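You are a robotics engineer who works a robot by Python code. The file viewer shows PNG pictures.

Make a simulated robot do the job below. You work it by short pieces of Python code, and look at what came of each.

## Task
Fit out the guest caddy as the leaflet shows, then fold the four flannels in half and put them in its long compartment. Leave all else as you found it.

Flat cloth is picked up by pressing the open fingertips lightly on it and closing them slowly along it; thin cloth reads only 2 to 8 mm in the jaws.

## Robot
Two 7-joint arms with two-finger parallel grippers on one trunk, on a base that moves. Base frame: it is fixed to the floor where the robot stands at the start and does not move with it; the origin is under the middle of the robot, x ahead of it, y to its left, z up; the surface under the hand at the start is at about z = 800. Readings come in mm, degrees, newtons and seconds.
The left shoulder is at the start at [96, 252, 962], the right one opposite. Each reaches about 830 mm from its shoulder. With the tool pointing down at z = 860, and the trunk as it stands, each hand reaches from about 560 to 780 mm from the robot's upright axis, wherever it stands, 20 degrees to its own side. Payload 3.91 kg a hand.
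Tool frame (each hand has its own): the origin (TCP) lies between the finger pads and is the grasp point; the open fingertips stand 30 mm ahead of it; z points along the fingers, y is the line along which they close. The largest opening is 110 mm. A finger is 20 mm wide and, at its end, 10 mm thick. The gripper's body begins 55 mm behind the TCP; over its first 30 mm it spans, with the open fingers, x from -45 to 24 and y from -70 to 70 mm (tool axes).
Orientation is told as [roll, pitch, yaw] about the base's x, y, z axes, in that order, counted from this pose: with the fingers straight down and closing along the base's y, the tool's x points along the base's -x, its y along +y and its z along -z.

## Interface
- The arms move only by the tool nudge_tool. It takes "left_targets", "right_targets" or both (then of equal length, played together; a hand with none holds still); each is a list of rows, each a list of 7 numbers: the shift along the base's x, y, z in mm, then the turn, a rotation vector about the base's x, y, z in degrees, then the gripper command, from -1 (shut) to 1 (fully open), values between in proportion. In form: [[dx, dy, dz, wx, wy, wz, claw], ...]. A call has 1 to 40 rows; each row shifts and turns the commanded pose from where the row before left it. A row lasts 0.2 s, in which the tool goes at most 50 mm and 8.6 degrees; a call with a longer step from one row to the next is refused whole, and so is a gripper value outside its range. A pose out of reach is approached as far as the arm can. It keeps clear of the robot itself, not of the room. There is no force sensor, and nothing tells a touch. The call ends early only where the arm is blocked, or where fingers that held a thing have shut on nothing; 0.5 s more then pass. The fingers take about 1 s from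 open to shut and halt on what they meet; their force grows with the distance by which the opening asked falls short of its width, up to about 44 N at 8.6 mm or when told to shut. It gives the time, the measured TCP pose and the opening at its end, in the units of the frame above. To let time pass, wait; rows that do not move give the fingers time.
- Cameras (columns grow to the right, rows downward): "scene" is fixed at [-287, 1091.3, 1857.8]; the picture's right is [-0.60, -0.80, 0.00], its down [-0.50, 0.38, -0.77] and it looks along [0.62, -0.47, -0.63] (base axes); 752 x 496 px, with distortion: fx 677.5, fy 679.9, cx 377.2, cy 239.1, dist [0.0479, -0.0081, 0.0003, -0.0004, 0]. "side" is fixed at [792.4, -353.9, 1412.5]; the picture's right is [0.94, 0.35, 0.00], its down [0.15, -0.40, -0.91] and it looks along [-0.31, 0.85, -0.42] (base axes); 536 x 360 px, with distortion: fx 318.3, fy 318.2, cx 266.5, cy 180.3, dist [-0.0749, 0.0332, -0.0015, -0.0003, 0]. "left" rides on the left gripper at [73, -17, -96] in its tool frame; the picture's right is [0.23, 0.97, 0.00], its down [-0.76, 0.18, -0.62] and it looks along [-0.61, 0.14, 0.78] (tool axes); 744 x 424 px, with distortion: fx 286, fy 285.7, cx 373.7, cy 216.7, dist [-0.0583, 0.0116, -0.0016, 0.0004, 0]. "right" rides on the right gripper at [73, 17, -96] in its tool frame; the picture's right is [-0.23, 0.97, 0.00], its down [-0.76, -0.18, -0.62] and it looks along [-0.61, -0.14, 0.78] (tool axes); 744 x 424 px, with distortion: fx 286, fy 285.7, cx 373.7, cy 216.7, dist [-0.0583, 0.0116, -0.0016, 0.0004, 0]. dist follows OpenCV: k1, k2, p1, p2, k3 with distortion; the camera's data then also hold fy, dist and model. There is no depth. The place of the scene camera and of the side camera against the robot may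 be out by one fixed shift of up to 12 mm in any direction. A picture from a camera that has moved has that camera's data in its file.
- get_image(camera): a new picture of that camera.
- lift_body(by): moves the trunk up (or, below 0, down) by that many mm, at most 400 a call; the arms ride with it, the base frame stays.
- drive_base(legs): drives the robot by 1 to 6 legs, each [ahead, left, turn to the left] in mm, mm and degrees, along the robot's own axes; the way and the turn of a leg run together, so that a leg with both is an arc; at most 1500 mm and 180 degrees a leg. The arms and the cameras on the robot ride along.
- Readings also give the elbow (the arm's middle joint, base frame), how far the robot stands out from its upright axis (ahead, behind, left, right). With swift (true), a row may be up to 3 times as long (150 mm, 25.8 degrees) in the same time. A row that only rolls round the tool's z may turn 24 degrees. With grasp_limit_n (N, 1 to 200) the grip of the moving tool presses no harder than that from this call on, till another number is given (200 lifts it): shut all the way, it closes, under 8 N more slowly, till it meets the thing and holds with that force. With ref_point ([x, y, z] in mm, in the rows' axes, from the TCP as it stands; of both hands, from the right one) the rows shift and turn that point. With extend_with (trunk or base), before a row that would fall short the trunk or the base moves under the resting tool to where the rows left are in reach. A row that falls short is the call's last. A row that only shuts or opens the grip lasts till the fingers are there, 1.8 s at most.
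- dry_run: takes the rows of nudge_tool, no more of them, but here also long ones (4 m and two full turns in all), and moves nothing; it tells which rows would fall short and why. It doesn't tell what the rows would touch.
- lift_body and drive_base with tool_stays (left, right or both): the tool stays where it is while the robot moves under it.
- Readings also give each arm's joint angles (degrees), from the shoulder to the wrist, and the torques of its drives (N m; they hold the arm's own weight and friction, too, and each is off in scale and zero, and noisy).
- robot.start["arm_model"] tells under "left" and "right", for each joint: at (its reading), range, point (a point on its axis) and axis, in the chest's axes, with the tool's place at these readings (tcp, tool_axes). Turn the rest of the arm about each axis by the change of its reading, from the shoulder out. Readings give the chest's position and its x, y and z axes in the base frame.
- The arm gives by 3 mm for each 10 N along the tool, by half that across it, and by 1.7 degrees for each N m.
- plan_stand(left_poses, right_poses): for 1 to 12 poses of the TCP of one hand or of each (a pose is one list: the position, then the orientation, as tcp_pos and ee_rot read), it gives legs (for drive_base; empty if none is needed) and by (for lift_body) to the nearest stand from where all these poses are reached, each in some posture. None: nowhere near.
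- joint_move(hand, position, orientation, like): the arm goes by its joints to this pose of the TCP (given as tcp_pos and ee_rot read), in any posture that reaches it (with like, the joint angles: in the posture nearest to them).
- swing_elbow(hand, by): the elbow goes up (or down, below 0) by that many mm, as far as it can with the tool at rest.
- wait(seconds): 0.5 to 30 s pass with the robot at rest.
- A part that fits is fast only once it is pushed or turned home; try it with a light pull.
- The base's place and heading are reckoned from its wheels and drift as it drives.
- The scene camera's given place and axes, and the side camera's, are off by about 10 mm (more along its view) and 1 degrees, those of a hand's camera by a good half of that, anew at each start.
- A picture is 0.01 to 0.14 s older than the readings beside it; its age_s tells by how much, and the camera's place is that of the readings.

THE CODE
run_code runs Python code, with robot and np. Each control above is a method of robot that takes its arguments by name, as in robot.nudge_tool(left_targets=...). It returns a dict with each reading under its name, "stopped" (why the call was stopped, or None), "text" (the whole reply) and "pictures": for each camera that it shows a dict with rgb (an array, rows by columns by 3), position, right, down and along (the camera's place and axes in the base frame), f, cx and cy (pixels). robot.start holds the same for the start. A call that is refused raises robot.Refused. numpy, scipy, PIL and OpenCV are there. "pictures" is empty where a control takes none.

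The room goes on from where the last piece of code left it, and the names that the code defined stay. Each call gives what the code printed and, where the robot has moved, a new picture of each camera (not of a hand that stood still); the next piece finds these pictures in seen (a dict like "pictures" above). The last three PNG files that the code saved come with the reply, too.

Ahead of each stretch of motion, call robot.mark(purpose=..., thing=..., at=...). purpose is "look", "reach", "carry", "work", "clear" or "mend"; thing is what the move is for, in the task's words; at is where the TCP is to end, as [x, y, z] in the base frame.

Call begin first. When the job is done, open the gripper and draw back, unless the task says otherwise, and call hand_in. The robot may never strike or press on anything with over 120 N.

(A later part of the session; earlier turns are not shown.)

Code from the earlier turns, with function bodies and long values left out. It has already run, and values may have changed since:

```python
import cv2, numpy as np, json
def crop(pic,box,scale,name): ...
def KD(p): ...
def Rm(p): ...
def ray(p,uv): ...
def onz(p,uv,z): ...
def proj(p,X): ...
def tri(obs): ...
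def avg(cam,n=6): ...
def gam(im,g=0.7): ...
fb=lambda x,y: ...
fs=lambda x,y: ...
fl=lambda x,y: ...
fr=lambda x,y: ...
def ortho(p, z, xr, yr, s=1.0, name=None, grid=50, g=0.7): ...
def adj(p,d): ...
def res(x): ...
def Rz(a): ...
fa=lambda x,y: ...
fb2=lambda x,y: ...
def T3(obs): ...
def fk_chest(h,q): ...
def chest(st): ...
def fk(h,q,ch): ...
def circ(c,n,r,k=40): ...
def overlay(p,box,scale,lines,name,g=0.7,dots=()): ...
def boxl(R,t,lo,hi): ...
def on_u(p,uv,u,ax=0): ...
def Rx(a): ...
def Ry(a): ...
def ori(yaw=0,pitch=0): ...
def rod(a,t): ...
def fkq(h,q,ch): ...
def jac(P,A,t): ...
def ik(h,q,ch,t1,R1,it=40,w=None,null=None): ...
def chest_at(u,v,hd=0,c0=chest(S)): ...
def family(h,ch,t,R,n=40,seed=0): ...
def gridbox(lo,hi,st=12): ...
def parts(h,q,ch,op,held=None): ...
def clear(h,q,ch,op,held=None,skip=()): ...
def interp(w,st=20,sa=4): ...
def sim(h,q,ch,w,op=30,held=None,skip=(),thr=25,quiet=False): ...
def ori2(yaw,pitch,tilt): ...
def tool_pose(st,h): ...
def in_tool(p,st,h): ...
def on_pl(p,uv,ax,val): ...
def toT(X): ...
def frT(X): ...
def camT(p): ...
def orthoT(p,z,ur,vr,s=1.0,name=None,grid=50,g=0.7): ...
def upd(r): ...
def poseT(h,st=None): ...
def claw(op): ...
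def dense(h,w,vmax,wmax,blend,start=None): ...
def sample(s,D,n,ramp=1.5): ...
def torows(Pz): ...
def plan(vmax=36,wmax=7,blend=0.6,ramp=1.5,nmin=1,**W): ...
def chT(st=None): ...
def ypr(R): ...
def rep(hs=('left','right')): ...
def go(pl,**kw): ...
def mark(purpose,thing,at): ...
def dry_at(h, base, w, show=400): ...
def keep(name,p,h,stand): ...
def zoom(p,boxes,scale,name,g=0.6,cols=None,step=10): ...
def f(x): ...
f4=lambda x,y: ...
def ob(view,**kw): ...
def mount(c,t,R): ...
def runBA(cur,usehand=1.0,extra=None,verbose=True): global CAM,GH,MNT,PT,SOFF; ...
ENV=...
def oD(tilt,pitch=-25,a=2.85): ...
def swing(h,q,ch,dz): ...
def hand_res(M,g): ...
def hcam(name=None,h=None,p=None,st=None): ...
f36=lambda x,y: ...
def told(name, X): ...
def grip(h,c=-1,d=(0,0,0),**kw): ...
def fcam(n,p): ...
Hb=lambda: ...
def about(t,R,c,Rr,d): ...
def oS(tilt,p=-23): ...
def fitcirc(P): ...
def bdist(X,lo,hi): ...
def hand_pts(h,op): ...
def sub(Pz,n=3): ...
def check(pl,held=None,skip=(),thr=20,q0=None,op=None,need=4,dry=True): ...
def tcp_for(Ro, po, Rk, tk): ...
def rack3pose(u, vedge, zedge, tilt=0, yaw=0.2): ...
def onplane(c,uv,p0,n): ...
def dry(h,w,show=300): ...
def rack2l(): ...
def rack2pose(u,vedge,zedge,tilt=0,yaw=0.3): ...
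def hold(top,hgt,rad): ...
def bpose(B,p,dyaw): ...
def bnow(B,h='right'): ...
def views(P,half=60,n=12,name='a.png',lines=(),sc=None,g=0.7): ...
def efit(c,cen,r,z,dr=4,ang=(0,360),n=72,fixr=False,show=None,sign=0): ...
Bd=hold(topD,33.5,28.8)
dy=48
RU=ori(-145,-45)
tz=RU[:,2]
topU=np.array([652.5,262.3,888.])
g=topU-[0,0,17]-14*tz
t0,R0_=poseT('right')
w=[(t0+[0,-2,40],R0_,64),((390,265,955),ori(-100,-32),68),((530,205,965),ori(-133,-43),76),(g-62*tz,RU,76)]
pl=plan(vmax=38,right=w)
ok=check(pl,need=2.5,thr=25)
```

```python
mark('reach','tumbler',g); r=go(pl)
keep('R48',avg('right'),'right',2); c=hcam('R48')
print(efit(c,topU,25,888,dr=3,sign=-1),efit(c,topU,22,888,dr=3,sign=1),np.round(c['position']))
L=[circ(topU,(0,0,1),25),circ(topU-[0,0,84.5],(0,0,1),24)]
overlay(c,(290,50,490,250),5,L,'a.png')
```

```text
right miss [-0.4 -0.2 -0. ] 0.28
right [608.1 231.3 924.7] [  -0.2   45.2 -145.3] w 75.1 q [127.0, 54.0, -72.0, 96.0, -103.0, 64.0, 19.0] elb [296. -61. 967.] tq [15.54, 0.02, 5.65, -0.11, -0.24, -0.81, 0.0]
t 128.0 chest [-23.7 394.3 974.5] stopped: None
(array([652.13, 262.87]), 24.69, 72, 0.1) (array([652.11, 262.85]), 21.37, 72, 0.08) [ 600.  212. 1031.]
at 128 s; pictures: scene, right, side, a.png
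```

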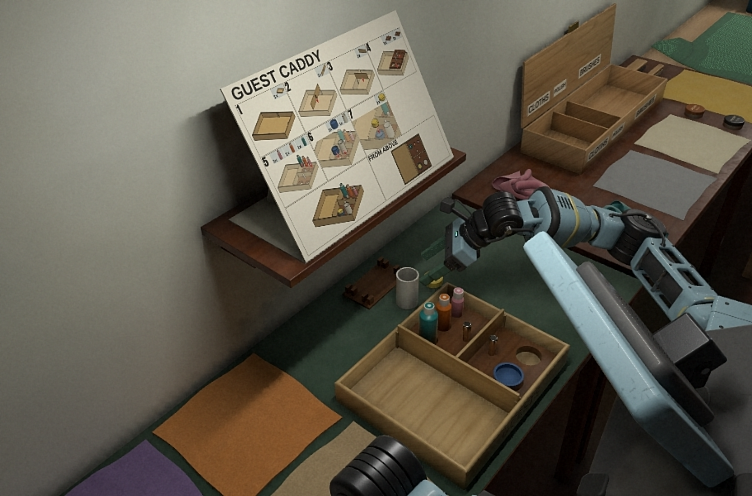

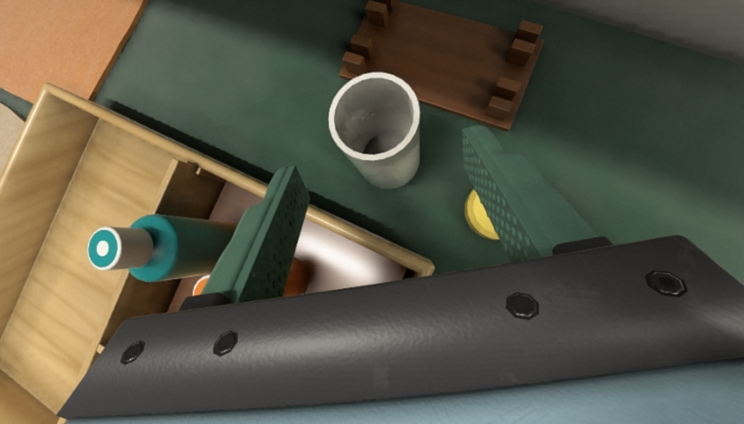

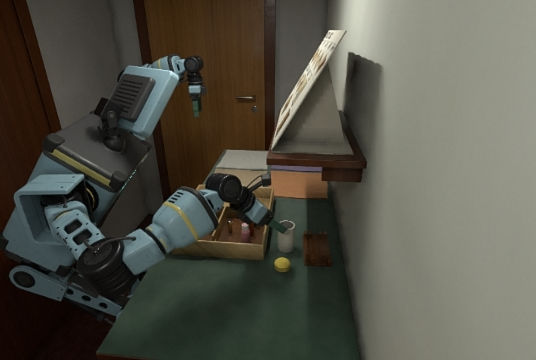

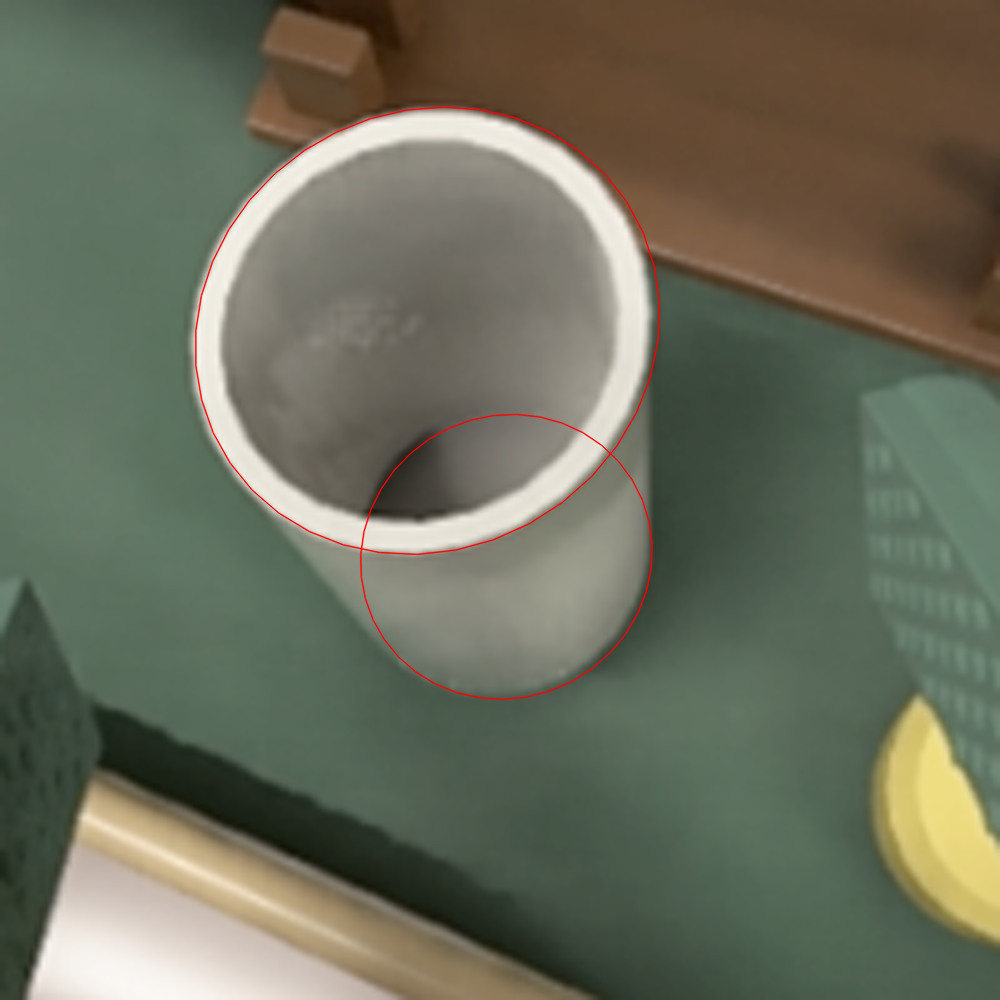

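```python
topU=np.array([652.1,262.9,888.]); g=topU-[0,0,17]-14*RU[:,2]
ENV['tumbler']=((652.1,262.9,803.5),(24.7,888))
pl=plan(vmax=20,right=[(g,RU,72)])
if check(pl,need=3,thr=25):
    r=go(pl); grip('right',grasp_limit_n=22)
    keep('R49',avg('right'),'right',2); c=hcam('R49')
    for z in (886,888): print(efit(c,topU,24.7,z,dr=2,sign=-1),efit(c,topU,21.4,z,dr=2,sign=1),np.round(c['position']))
    L=[circ(topU,(0,0,1),24.7),circ(topU-[0,0,84.5],(0,0,1),23.7)]
    overlay(c,(280,70,490,280),5,L,'a.png')
```

```text
right 5 rows; q [ 123.   48.  -74.   88. -106.   59.   17.] err0 elbz [967, 957, 951] {'finger/cadF': (22, 5.0), 'finger/tumbler': (11, 5.0), 'body/pink': (20, 3.0)}
dry: every row is in reach | clear
right miss [ 1.1 -0.3  0.5] 0.3
right [645.1 257.  881.4] [  -0.3   45.2 -145.3] w 72.2 q [123.0, 48.0, -74.0, 88.0, -106.0, 59.0, 17.0] elb [318. -30. 949.] tq [16.93, -0.37, 5.61, 0.34, -0.28, -0.81, -0.01]
t 129.5 chest [-23.7 394.4 974.5] stopped: None
right [644.4 257.2 881.2] [  -0.3   45.2 -145.4] w 49.1 q [123.0, 48.0, -73.0, 88.0, -106.0, 59.0, 17.0] elb [318. -30. 949.] tq [16.99, 0.33, 5.83, 0.92, -0.22, -0.76, -0.02]
t 130.8 chest [-23.6 394.4 974.5] stopped: None
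(array([653.18, 263.64]), 24.93, 72, 0.02) (array([653.19, 263.62]), 21.66, 72, 0.02) [637. 238. 987.]
(array([652.86, 263.14]), 24.44, 72, 0.02) (array([652.88, 263.11]), 21.23, 72, 0.01) [637. 238. 987.]
at 131 s; pictures: scene, right, side, a.png
```

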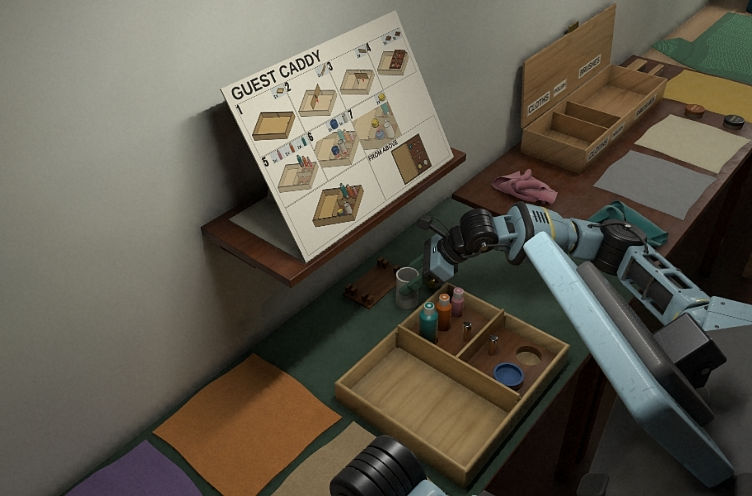

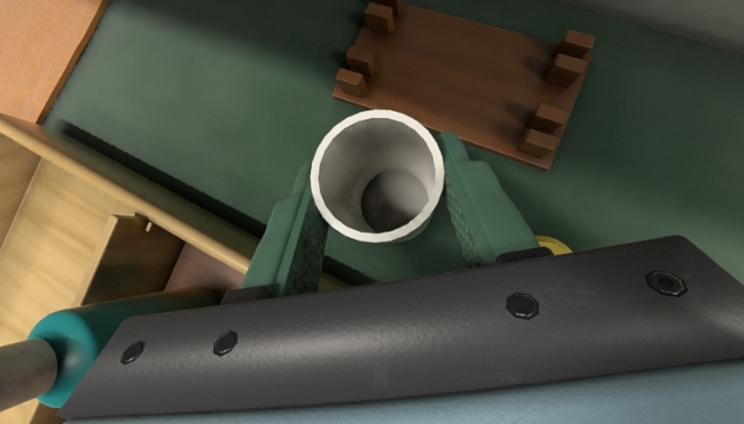

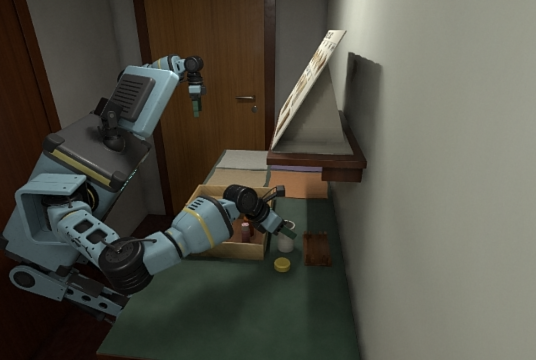

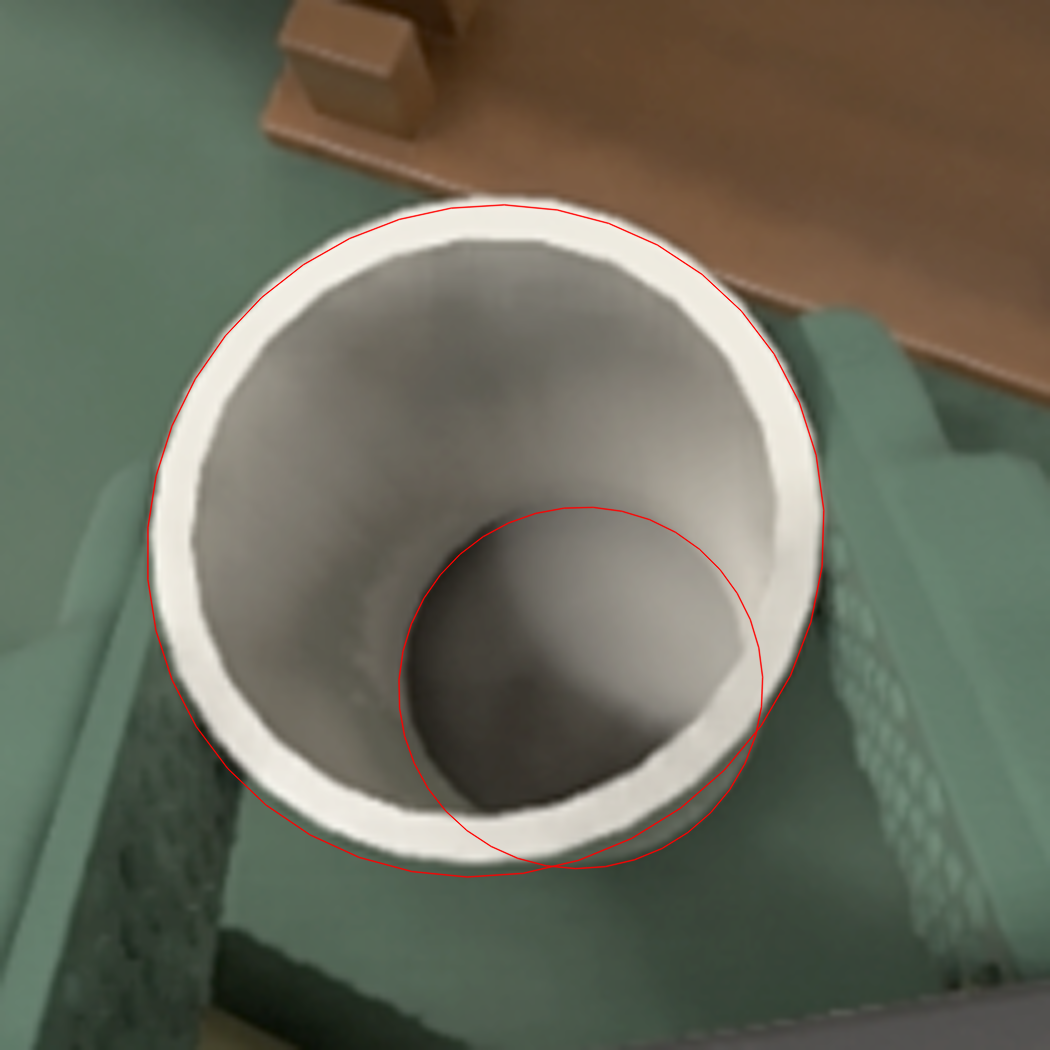

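```python
topU=np.array([653.1,263.5,886.3]); Bu=hold(topU,84,24.5); b0=bnow(Bu); del ENV['tumbler']
Bu['pts']=np.concatenate([circ((0,0,z),(0,0,1),24.5,24) for z in (0,20,40,60,84)])@Bu['Rk'].T+Bu['tk']
dy=52
w=[bpose(Bu,b0+[0,-4,30],0)+(0,),bpose(Bu,(620,190,868),4)+(0,),bpose(Bu,(510,165,884),22)+(0,),bpose(Bu,(385,215,884),45)+(0,),bpose(Bu,(351.4,250,868),dy)+(0,),bpose(Bu,(351.4,250.2,833),dy)+(0,)]
pl=plan(vmax=34,right=w,blend=0.5)
if check(pl,held=Bu['pts'],op=49,skip=(('held','table'),),need=4,thr=28):
    mark('carry','tumbler',w[-1][0]); r=go(pl); b=bnow(Bu); print(b)
    keep('R50',avg('right'),'right',2); c=hcam('R50')
    print(efit(c,b,24.9,b[2]+84,dr=2,sign=-1),np.round(c['position']))
    ortho(c,827.5,(280,460),(200,420),4,'a.png',20)
    L=[(circ(b,(0,0,1),23.7),(0,255,0)),circ((351.4,250.2,827.5),(0,0,1),25.6),circ((350.3,330.6,844.3),(0,0,1),28.8)]
    overlay(c,(280,50,490,280),5,L,'b.png')
```

```text
right 15 rows; q [119.  78. -63. 131. -61.  63. -24.] err0 elbz [949, 966, 969, 969, 970, 960, 960] {'body/pink': (20, 0.0), 'body/orange': (27, 0.0), 'body/orangecap': (26, 0.0), 'cam/shelf': (27, 5.0), 'held/cadF': (7, 4.0), 'held/cadN': (27, 15.0), 'held/cadR': (9, 4.3), 'held/stand': (20, 0.0), 'held/shortIn': (12, 10.7), 'held/rack2': (5, 15.0), 'held/dish': (27, 15.0)}
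dry: every row is in reach | clear
right miss [-0.3 -0.3 -0.4] 0.41
right [350.7 239.2 911.5] [ -0.4  44.9 -93.2] w 49.1 q [117.0, 77.0, -61.0, 131.0, -62.0, 64.0, -24.0] elb [ 190. -147.  960.] tq [9.9, 1.06, 4.77, -1.91, 0.52, -0.75, -0.05]
t 134.3 chest [-23.9 394.4 975.8] stopped: None
[350.91493462 249.44843606 832.54538421]
(array([351.06, 249.87]), 24.83, 72, 0.0) [ 362.  222. 1018.]
at 134 s; pictures: scene, right, side, a.png, b.png
```

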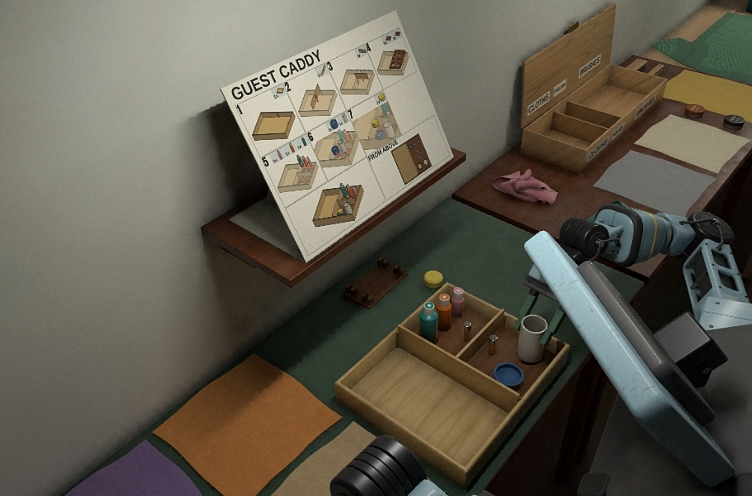

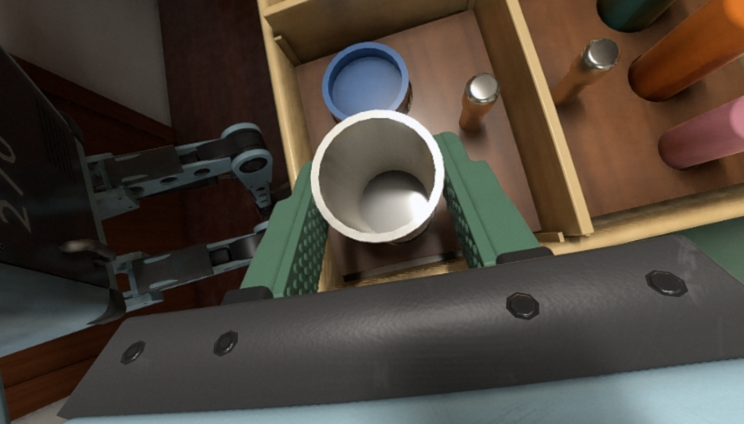

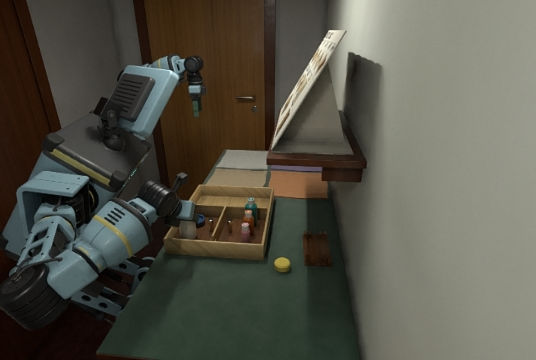

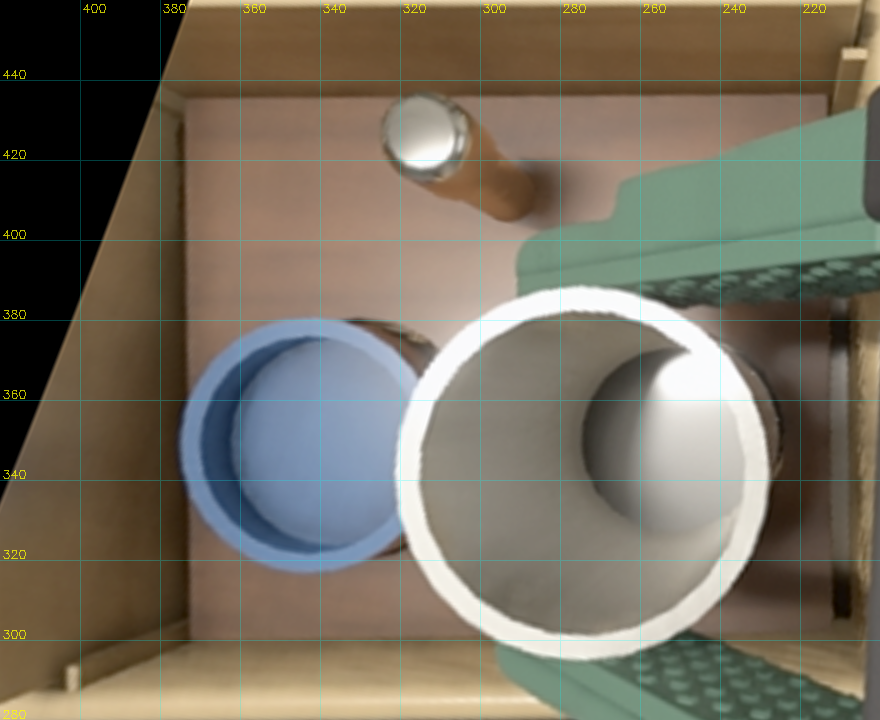

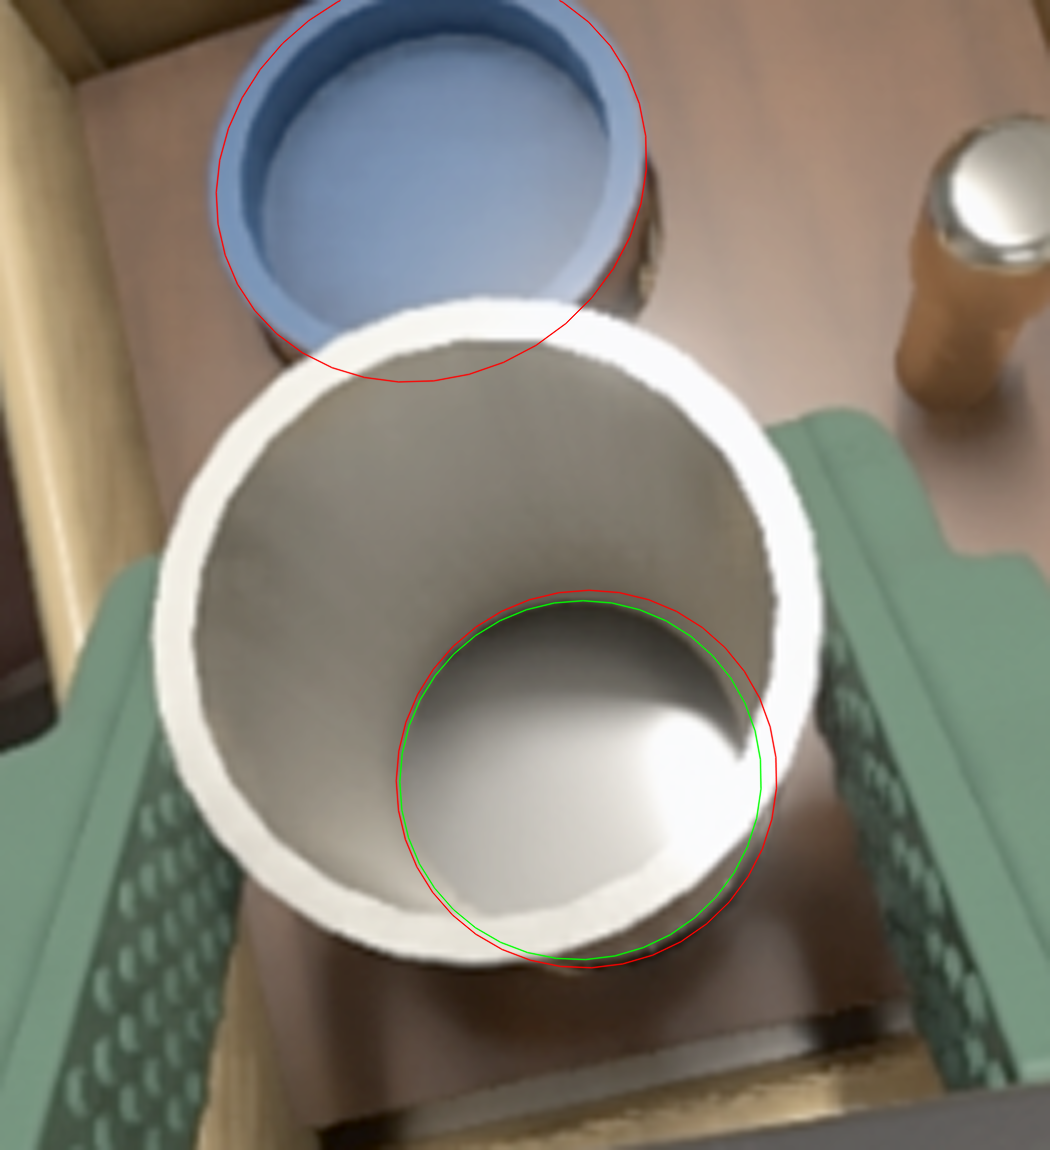

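```python
w=[bpose(Bu,(351.5,250.3,829.5),dy)+(0,),bpose(Bu,(351.5,250.3,810.4),dy)+(0,)]
pl=plan(vmax=7,right=w,blend=0.3)
if check(pl,held=Bu['pts'],op=49,skip=('rack2',),need=1):
    r=go(pl); b=bnow(Bu); print(b)
    keep('R51',avg('right'),'right',2); c=hcam('R51'); print(efit(c,b,24.9,b[2]+84,dr=2,sign=-1))
c=hcam('R48'); 
overlay(c,(440,170,540,260),9,[circ((648,171,821),(0,0,1),19),circ((648,171,818),(0,0,1),22),circ((648,171,803.5),(0,0,1),22)],'a.png')
c=hcam('R39'); print(proj(c,(648,171,821)))
```

```text
right 5 rows; q [114.  78. -63. 132. -64.  61. -26.] err0 elbz [959, 956, 955] {'finger/cadN': (17, 5.0), 'held/table': (6, 5.0), 'held/cadR': (19, 0.0)}
dry: every row is in reach | clear
right miss [0.1 0.4 0.2] 0.43
right [351.2 239.9 889.5] [  0.2  45.2 -93.3] w 49.1 q [114.0, 78.0, -63.0, 132.0, -64.0, 60.0, -26.0] elb [ 184. -151.  955.] tq [8.95, 3.07, 4.78, -0.9, 0.39, -0.9, 0.02]
t 135.6 chest [-23.9 394.4 975.8] stopped: None
[352.13254132 250.61942605 810.60026244]
(array([351.71, 250.68]), 24.84, 72, 0.07)
[[263.25815985 311.58565326]]
at 136 s; pictures: scene, right, side, a.png
```

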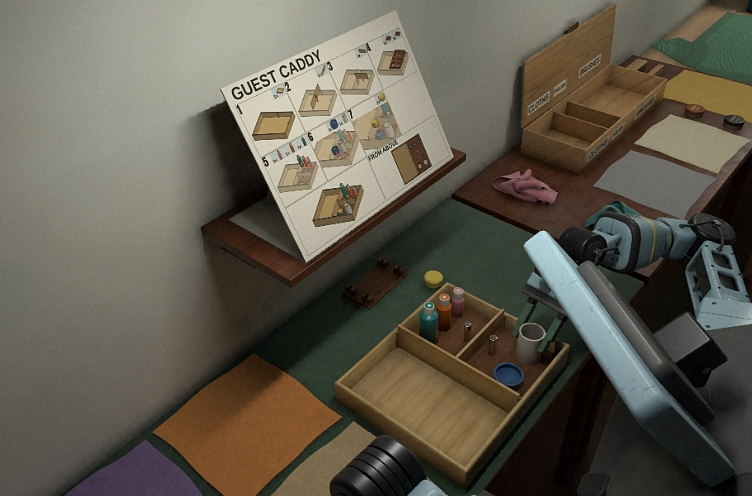

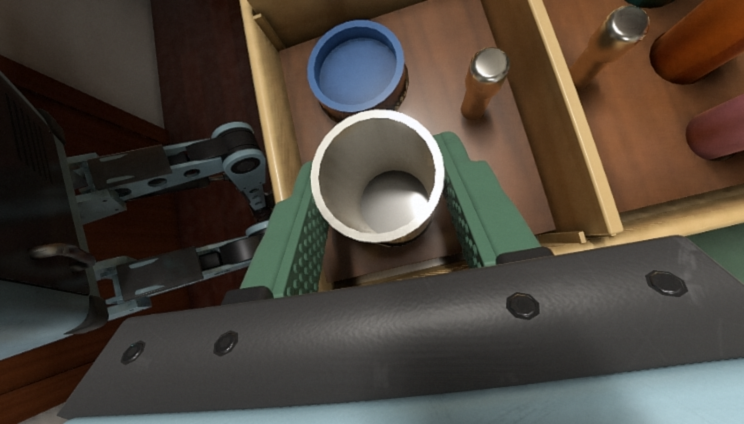

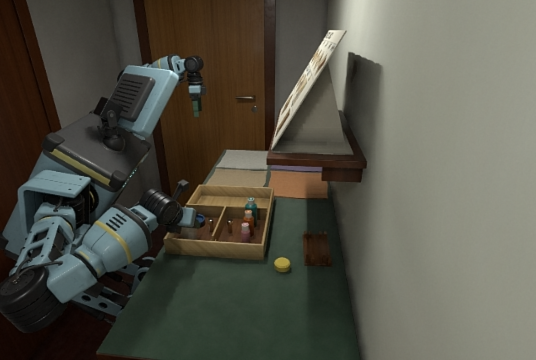

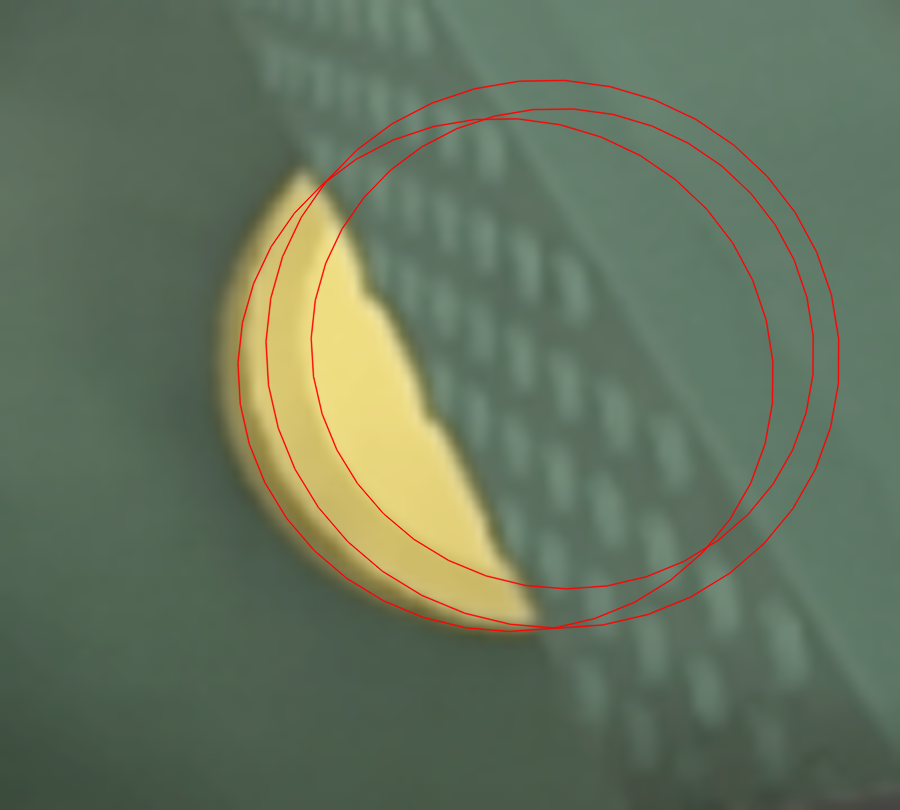

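```python
ENV['tumbler']=((351.6,250.5,803.5),(25,895))
RS=ori(-172,-25); tz=RS[:,2]; dirh=np.array([tz[0],tz[1],0]); dirh/=np.linalg.norm(dirh)
topS=np.array([648.5,171.5,821.]); g=np.array([topS[0],topS[1],811+31.4])-7*dirh
t0,R0_=poseT('right')
w=[(t0+[-2,-36,42],R0_,68),((450,150,935),ori(-130,-37),68),((560,150,905),ori(-162,-27),68),(g-48*tz,RS,68)]
mark('clear','tumbler',w[0][0]); grip('right',claw(66))
pl=plan(vmax=38,right=w)
ok=check(pl,need=2.5,thr=25); print(dry('right',[a[:2] for a in w]+[(g,RS),(g+[0,0,40],RS)]))
if ok:
    mark('reach','soap',g); r=go(pl)
    keep('R52',avg('right'),'right',2); c=hcam('R52')
    print(efit(c,topS,23,818,dr=3,sign=-1),np.round(c['position']))
    L=[circ(topS,(0,0,1),20),circ(topS-[0,0,3],(0,0,1),23.2),circ(topS-[0,0,17.5],(0,0,1),23.2)]
    overlay(c,(310,70,450,210),7,L,'a.png')
```

```text
right [351.2 239.9 889.5] [  0.2  45.2 -93.3] w 66.2 q [114.0, 78.0, -63.0, 132.0, -64.0, 60.0, -26.0] elb [ 184. -151.  955.] tq [9.07, 2.19, 4.5, -0.97, 0.37, -0.73, 0.0]
t 136.2 chest [-23.9 394.4 975.8] stopped: None
right 15 rows; q [ 126.   48.  -72.   84. -108.   87.   36.] err0 elbz [954, 967, 969, 967, 967, 967, 967] {'finger/cadF': (4, 13.7), 'finger/cadN': (10, 0.0), 'finger/cadR': (6, 13.7), 'finger/knob2': (22, 0.0), 'finger/tumbler': (6, 1.7)}
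dry: every row is in reach | clear
every row is in reach
right miss [-0.2 -0.3  0.4] 0.33
right [621.2 167.4 886.3] [  -0.3   25.1 -172. ] w 66.2 q [128.0, 49.0, -74.0, 84.0, -106.0, 86.0, 36.0] elb [315. -36. 972.] tq [16.47, -0.19, 5.52, 0.79, -0.41, -0.49, 0.06]
t 139.7 chest [-23.3 394.3 974.2] stopped: None
(array([647.55, 171.63]), 22.55, 70, 0.02) [643. 159. 992.]
at 140 s; pictures: scene, right, side, a.png
```

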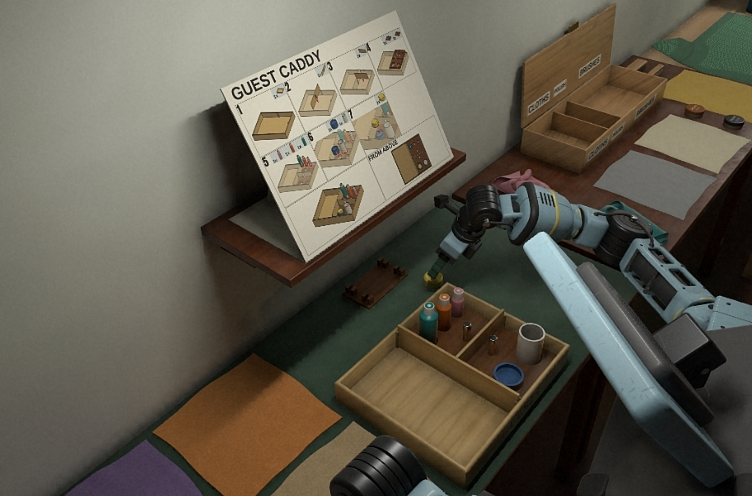

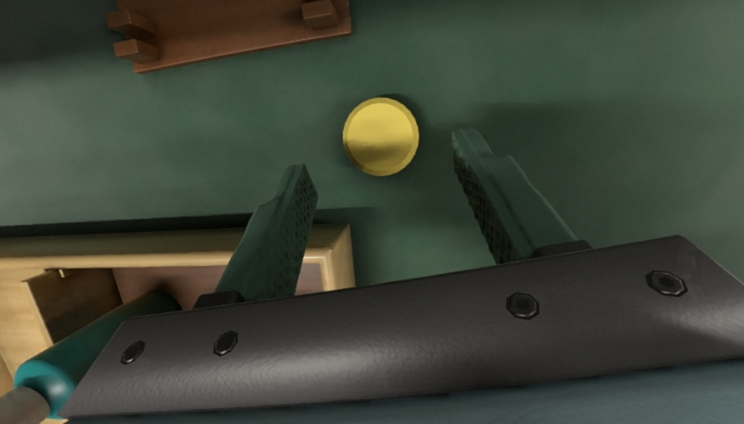

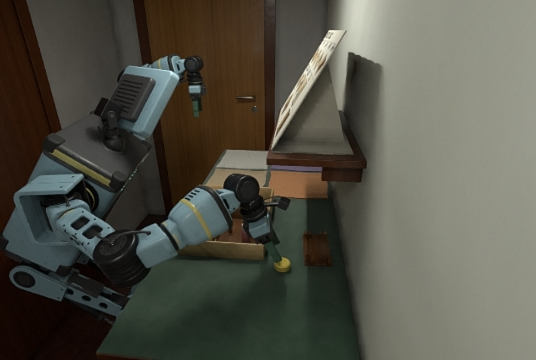

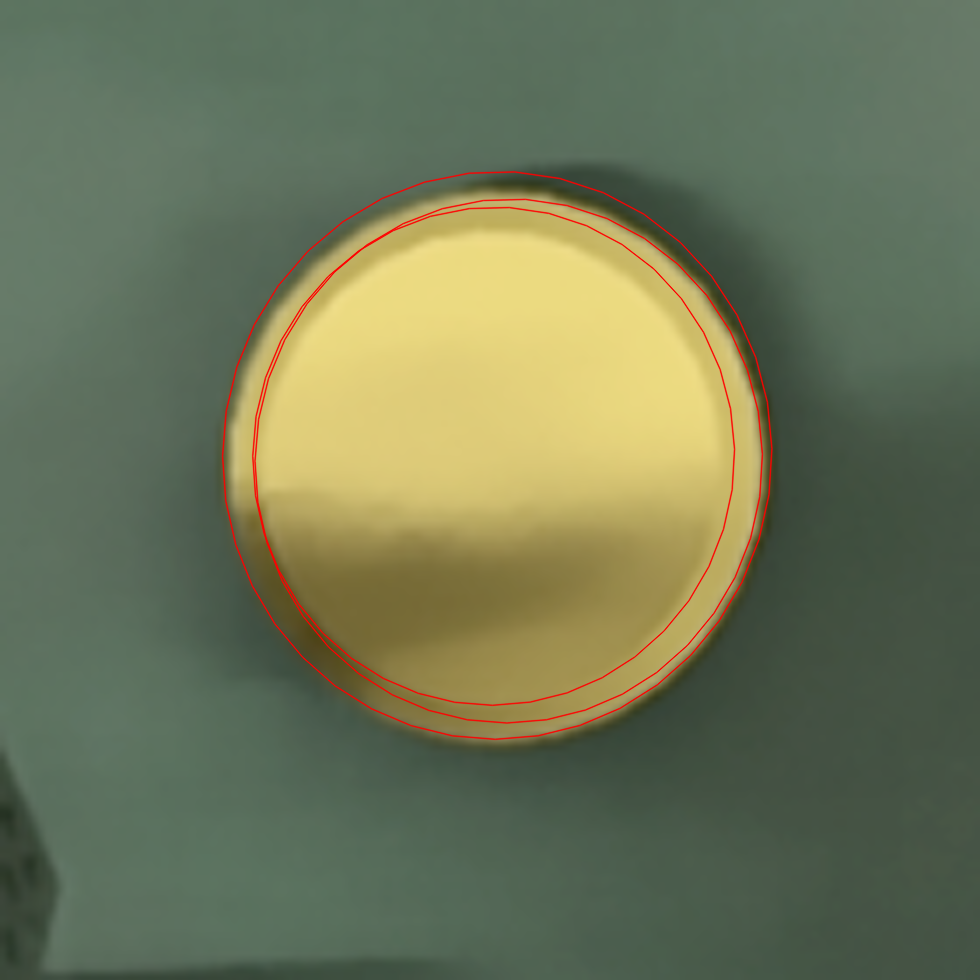

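```python
c=hcam('R51')
for z in (843,844.3,846): print(z,efit(c,(350,331),24.6,z,dr=2),efit(c,(350,331),28.8,z,dr=2,ang=(10,170)))
cen=efit(c,(350,331),24.6,844.3,dr=2)[0]
overlay(c,(300,10,420,130),8,[circ((*cen,844.3),(0,0,1),24.6),(circ((*cen,834.3),(0,0,1),24.6),(0,255,0)),(circ((*cen,831.3),(0,0,1),24.6),(255,255,0))],'a.png')
c=hcam('R0'); p=proj(c,(649,171,812))[0].astype(int); print(p,np.round(c['position']))
overlay(c,(p[0]-45,p[1]-40,p[0]+45,p[1]+40),10,[circ((649,171,803.5),(0,0,1),22.6),circ((649,171,818),(0,0,1),22.6),circ((649,171,821),(0,0,1),19.3)],'b.png')
```

```text
843 (array([349.75, 333.05]), 25.03, 72, 0.06) (array([349.61, 327.54]), 30.38, 72, 0.62)
844.3 (array([349.84, 332.1 ]), 24.82, 72, 0.09) (array([349.82, 332.69]), 28.89, 72, 0.06)
846 (array([349.96, 330.87]), 24.54, 72, 0.1) (array([349.95, 331.43]), 28.57, 72, 0.09)
[619  95] [ 432.  -50. 1157.]
at 140 s; pictures: a.png, b.png
```

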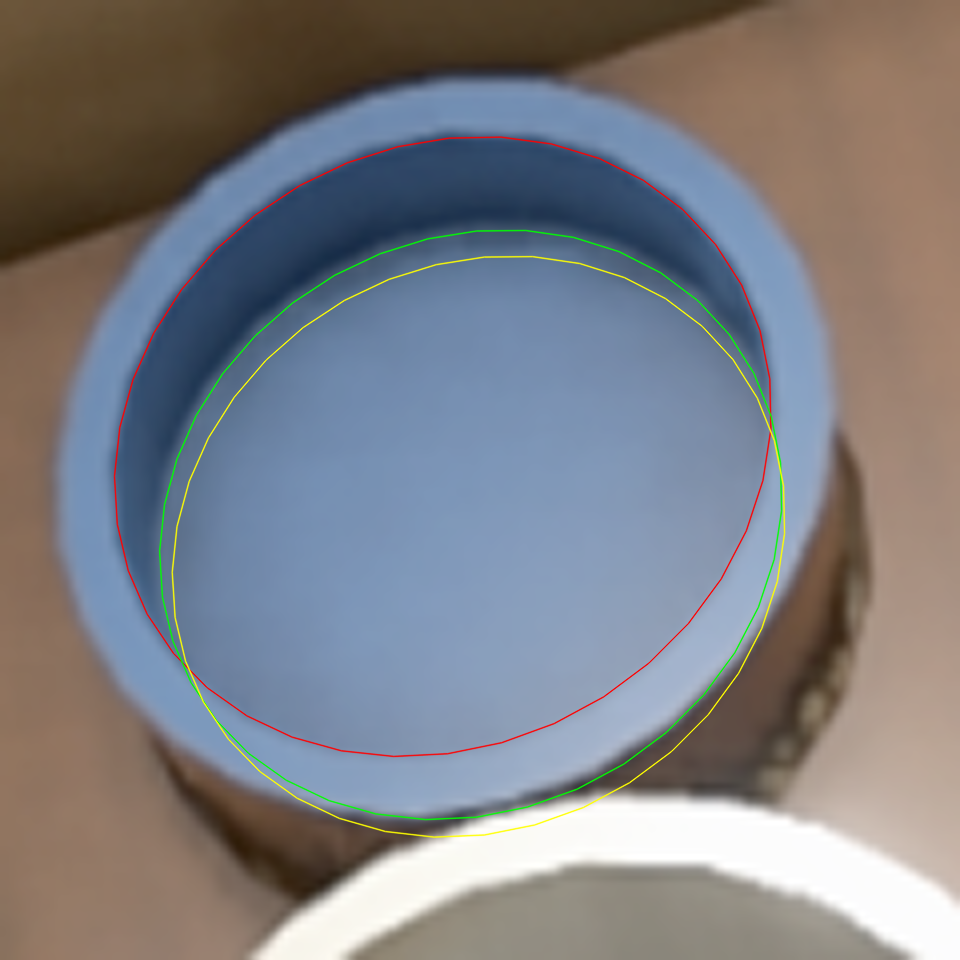

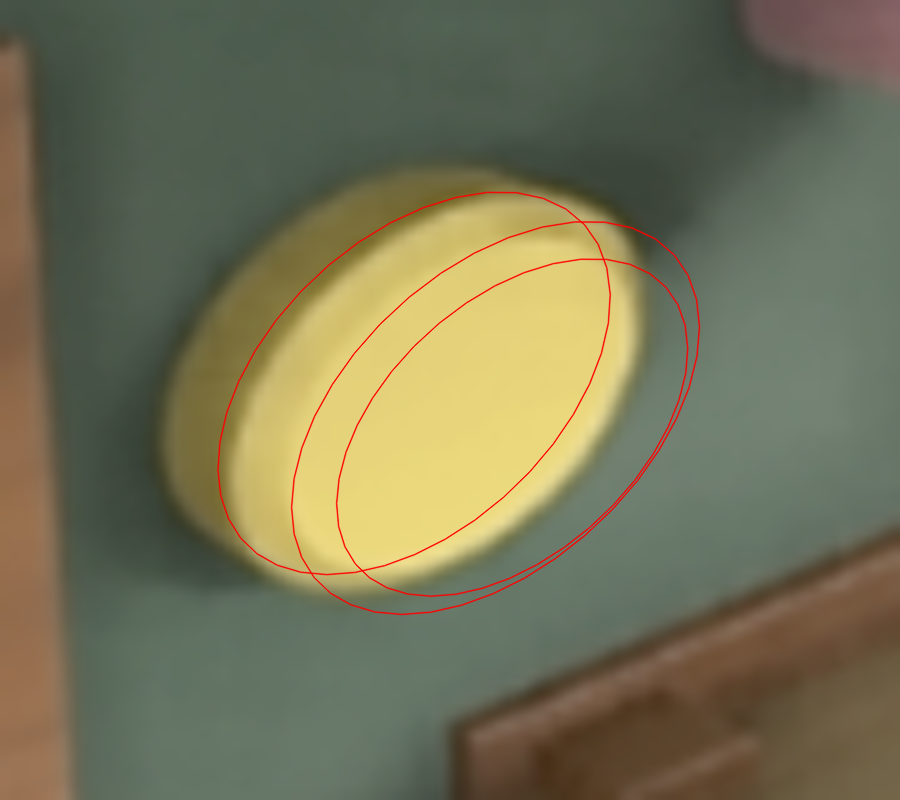

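```python
topS=np.array([647.6,171.6,820.]); g=np.array([topS[0],topS[1],809+31.4])-5.5*dirh
ENV['soap']=((647.6,171.6,803.5),(22.6,821))
pl=plan(vmax=18,right=[(g,RS,62)])
if check(pl,need=3,thr=25):
    r=go(pl); grip('right',grasp_limit_n=14)
    keep('R53',avg('right'),'right',2); c=hcam('R53')
    for z in (815,818): print(efit(c,topS,22.6,z,dr=2,sign=-1),np.round(c['position']))
    L=[circ(topS-[0,0,3],(0,0,1),22.6)]
    overlay(c,(300,100,470,270),6,L,'a.png')
```

```text
right 5 rows; q [ 124.   46.  -75.   80. -109.   81.   35.] err0 elbz [971, 960, 954] {'finger/table': (5, 5.0), 'finger/cadF': (20, 2.7), 'finger/soap': (8, 5.0), 'body/cadF': (20, 5.0), 'body/cadR': (18, 5.0)}
dry: every row is in reach | clear
right miss [ 0.2 -0.2 -0.8] 0.39
right [642.3 170.6 839.6] [  -0.3   25.1 -171.9] w 63.2 q [124.0, 46.0, -75.0, 80.0, -109.0, 81.0, 34.0] elb [322. -24. 952.] tq [17.6, 0.68, 5.27, 1.12, -0.36, -0.44, 0.07]
t 141.1 chest [-23.2 394.3 974.2] stopped: None
right [642.3 170.6 839.6] [  -0.2   25.  -172.3] w 43.8 q [124.0, 46.0, -75.0, 80.0, -109.0, 81.0, 35.0] elb [322. -24. 952.] tq [17.48, 0.2, 5.37, 1.17, -0.36, -0.44, 0.04]
t 142.9 chest [-23.2 394.4 974.2] stopped: None
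(array([646.98, 171.91]), 23.03, 61, 0.06) [664. 162. 945.]
(array([647.36, 171.67]), 22.48, 60, 0.1) [664. 162. 945.]
at 143 s; pictures: scene, right, side, a.png
```

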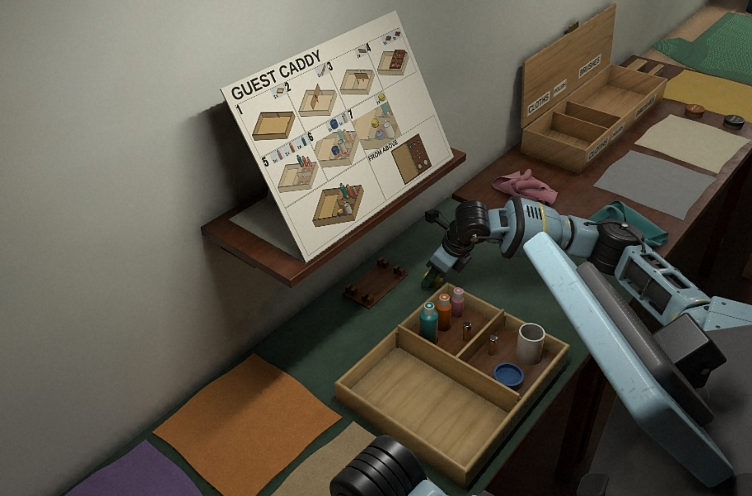

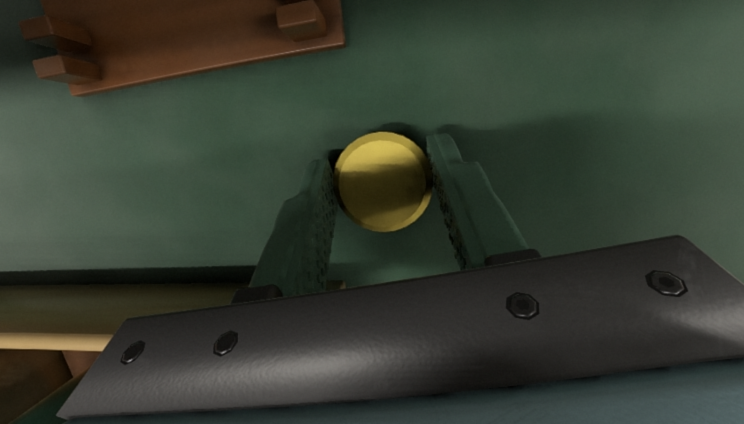

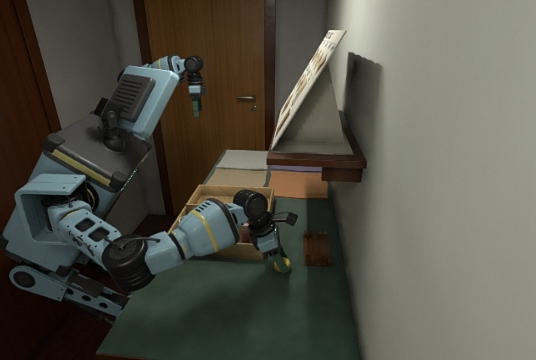

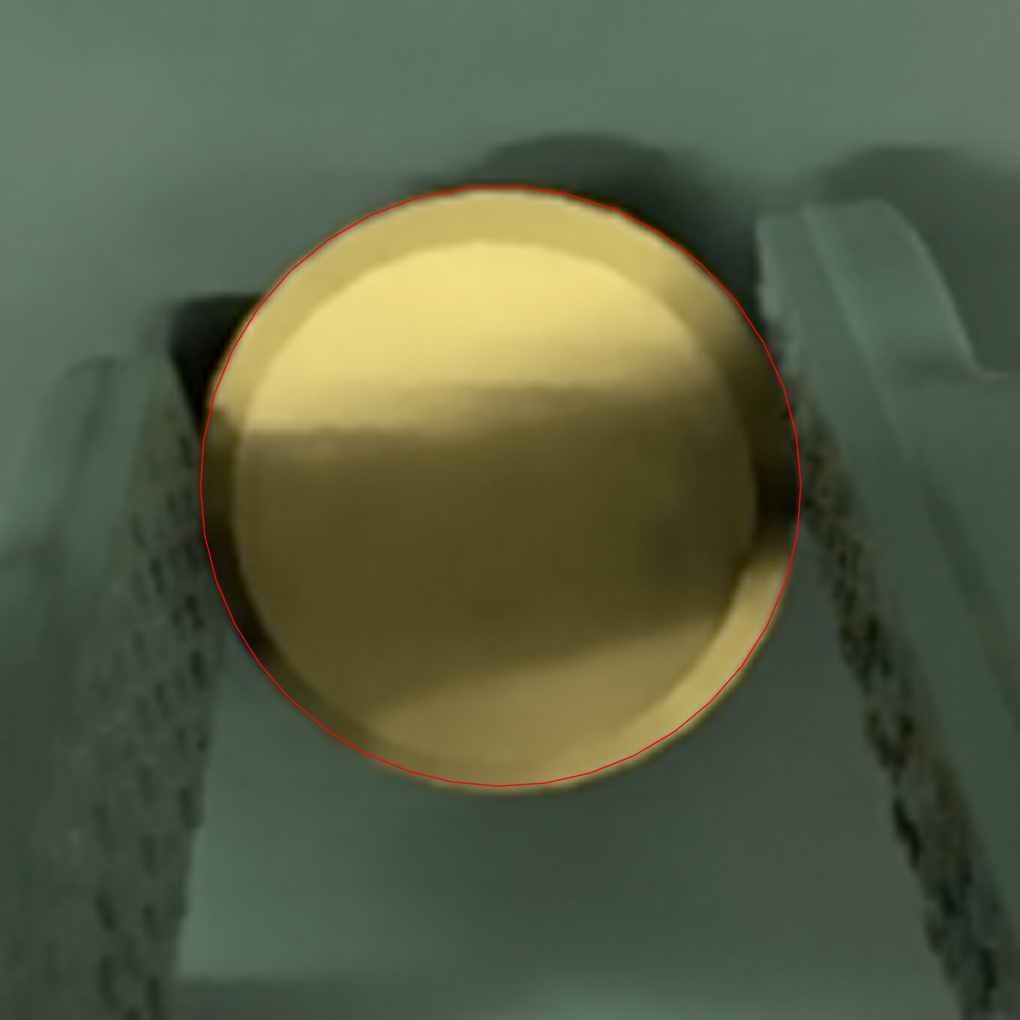

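```python
topS=np.array([647.5,171.6,819.]); Bs=hold(topS,16,22.3); b0=bnow(Bs); del ENV['soap']
Bs['pts']=np.concatenate([circ((0,0,z),(0,0,1),22.3,24) for z in (0,10,19)])@Bs['Rk'].T+Bs['tk']
ENV['dish']=((350.1,331,803.5),(28.8,845))
dy=10
w=[bpose(Bs,b0+[0,-14,24],0)+(0,),bpose(Bs,(570,125,862),0)+(0,),bpose(Bs,(455,180,908),4)+(0,),bpose(Bs,(375,300,912),dy)+(0,),bpose(Bs,(350.5,331,892),dy)+(0,),bpose(Bs,(350.2,331,851),dy)+(0,)]
pl=plan(vmax=36,right=w,blend=0.5)
if check(pl,held=Bs['pts'],op=44,skip=(('held','table'),('finger','table')),need=5.5,thr=28):
    mark('carry','soap',w[-1][0]); r=go(pl); b=bnow(Bs); print(b)
    keep('R54',avg('right'),'right',2); c=hcam('R54')
    print(efit(c,b,22.3,b[2]+16,dr=2,sign=-1),np.round(c['position']),efit(c,(350,331),28.8,845,dr=2))
    L=[(circ(b+[0,0,16],(0,0,1),22.3),(0,255,0)),circ((350.2,331,845),(0,0,1),28.8)]
    overlay(c,(300,100,470,270),6,L,'a.png')
```

```text
right 15 rows; q [133.  39. -74. 136. -98. 100.  87.] err0 elbz [952, 967, 980, 997, 1016, 994, 994] {'finger/cadF': (20, 2.3), 'finger/cadR': (21, 2.3), 'finger/longIn': (11, 15.0), 'finger/dish': (11, 15.0), 'finger/tumbler': (14, 14.7), 'body/cadF': (19, 0.0), 'body/cadR': (17, 0.0), 'held/longIn': (24, 15.0), 'held/rack2': (23, 15.0), 'held/dish': (6, 15.0), 'held/tumbler': (13, 11.7)}
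dry: every row is in reach | clear
right miss [-0.3  0.1  0.1] 0.27
right [344.9 329.3 887.7] [ 1.000e-01  2.500e+01 -1.622e+02] w 43.7 q [134.0, 40.0, -74.0, 136.0, -98.0, 100.0, 87.0] elb [338.  11. 997.] tq [13.09, -1.5, 4.3, -2.15, -0.45, -0.03, 0.01]
t 146.5 chest [-23.2 394.4 974.3] stopped: None
[349.91208687 330.9668878  851.09907067]
(array([349.82, 330.92]), 22.28, 68, 0.1) [368. 325. 994.] (array([349.81, 332.19]), 28.89, 71, 0.59)
at 147 s; pictures: scene, right, side, a.png
```

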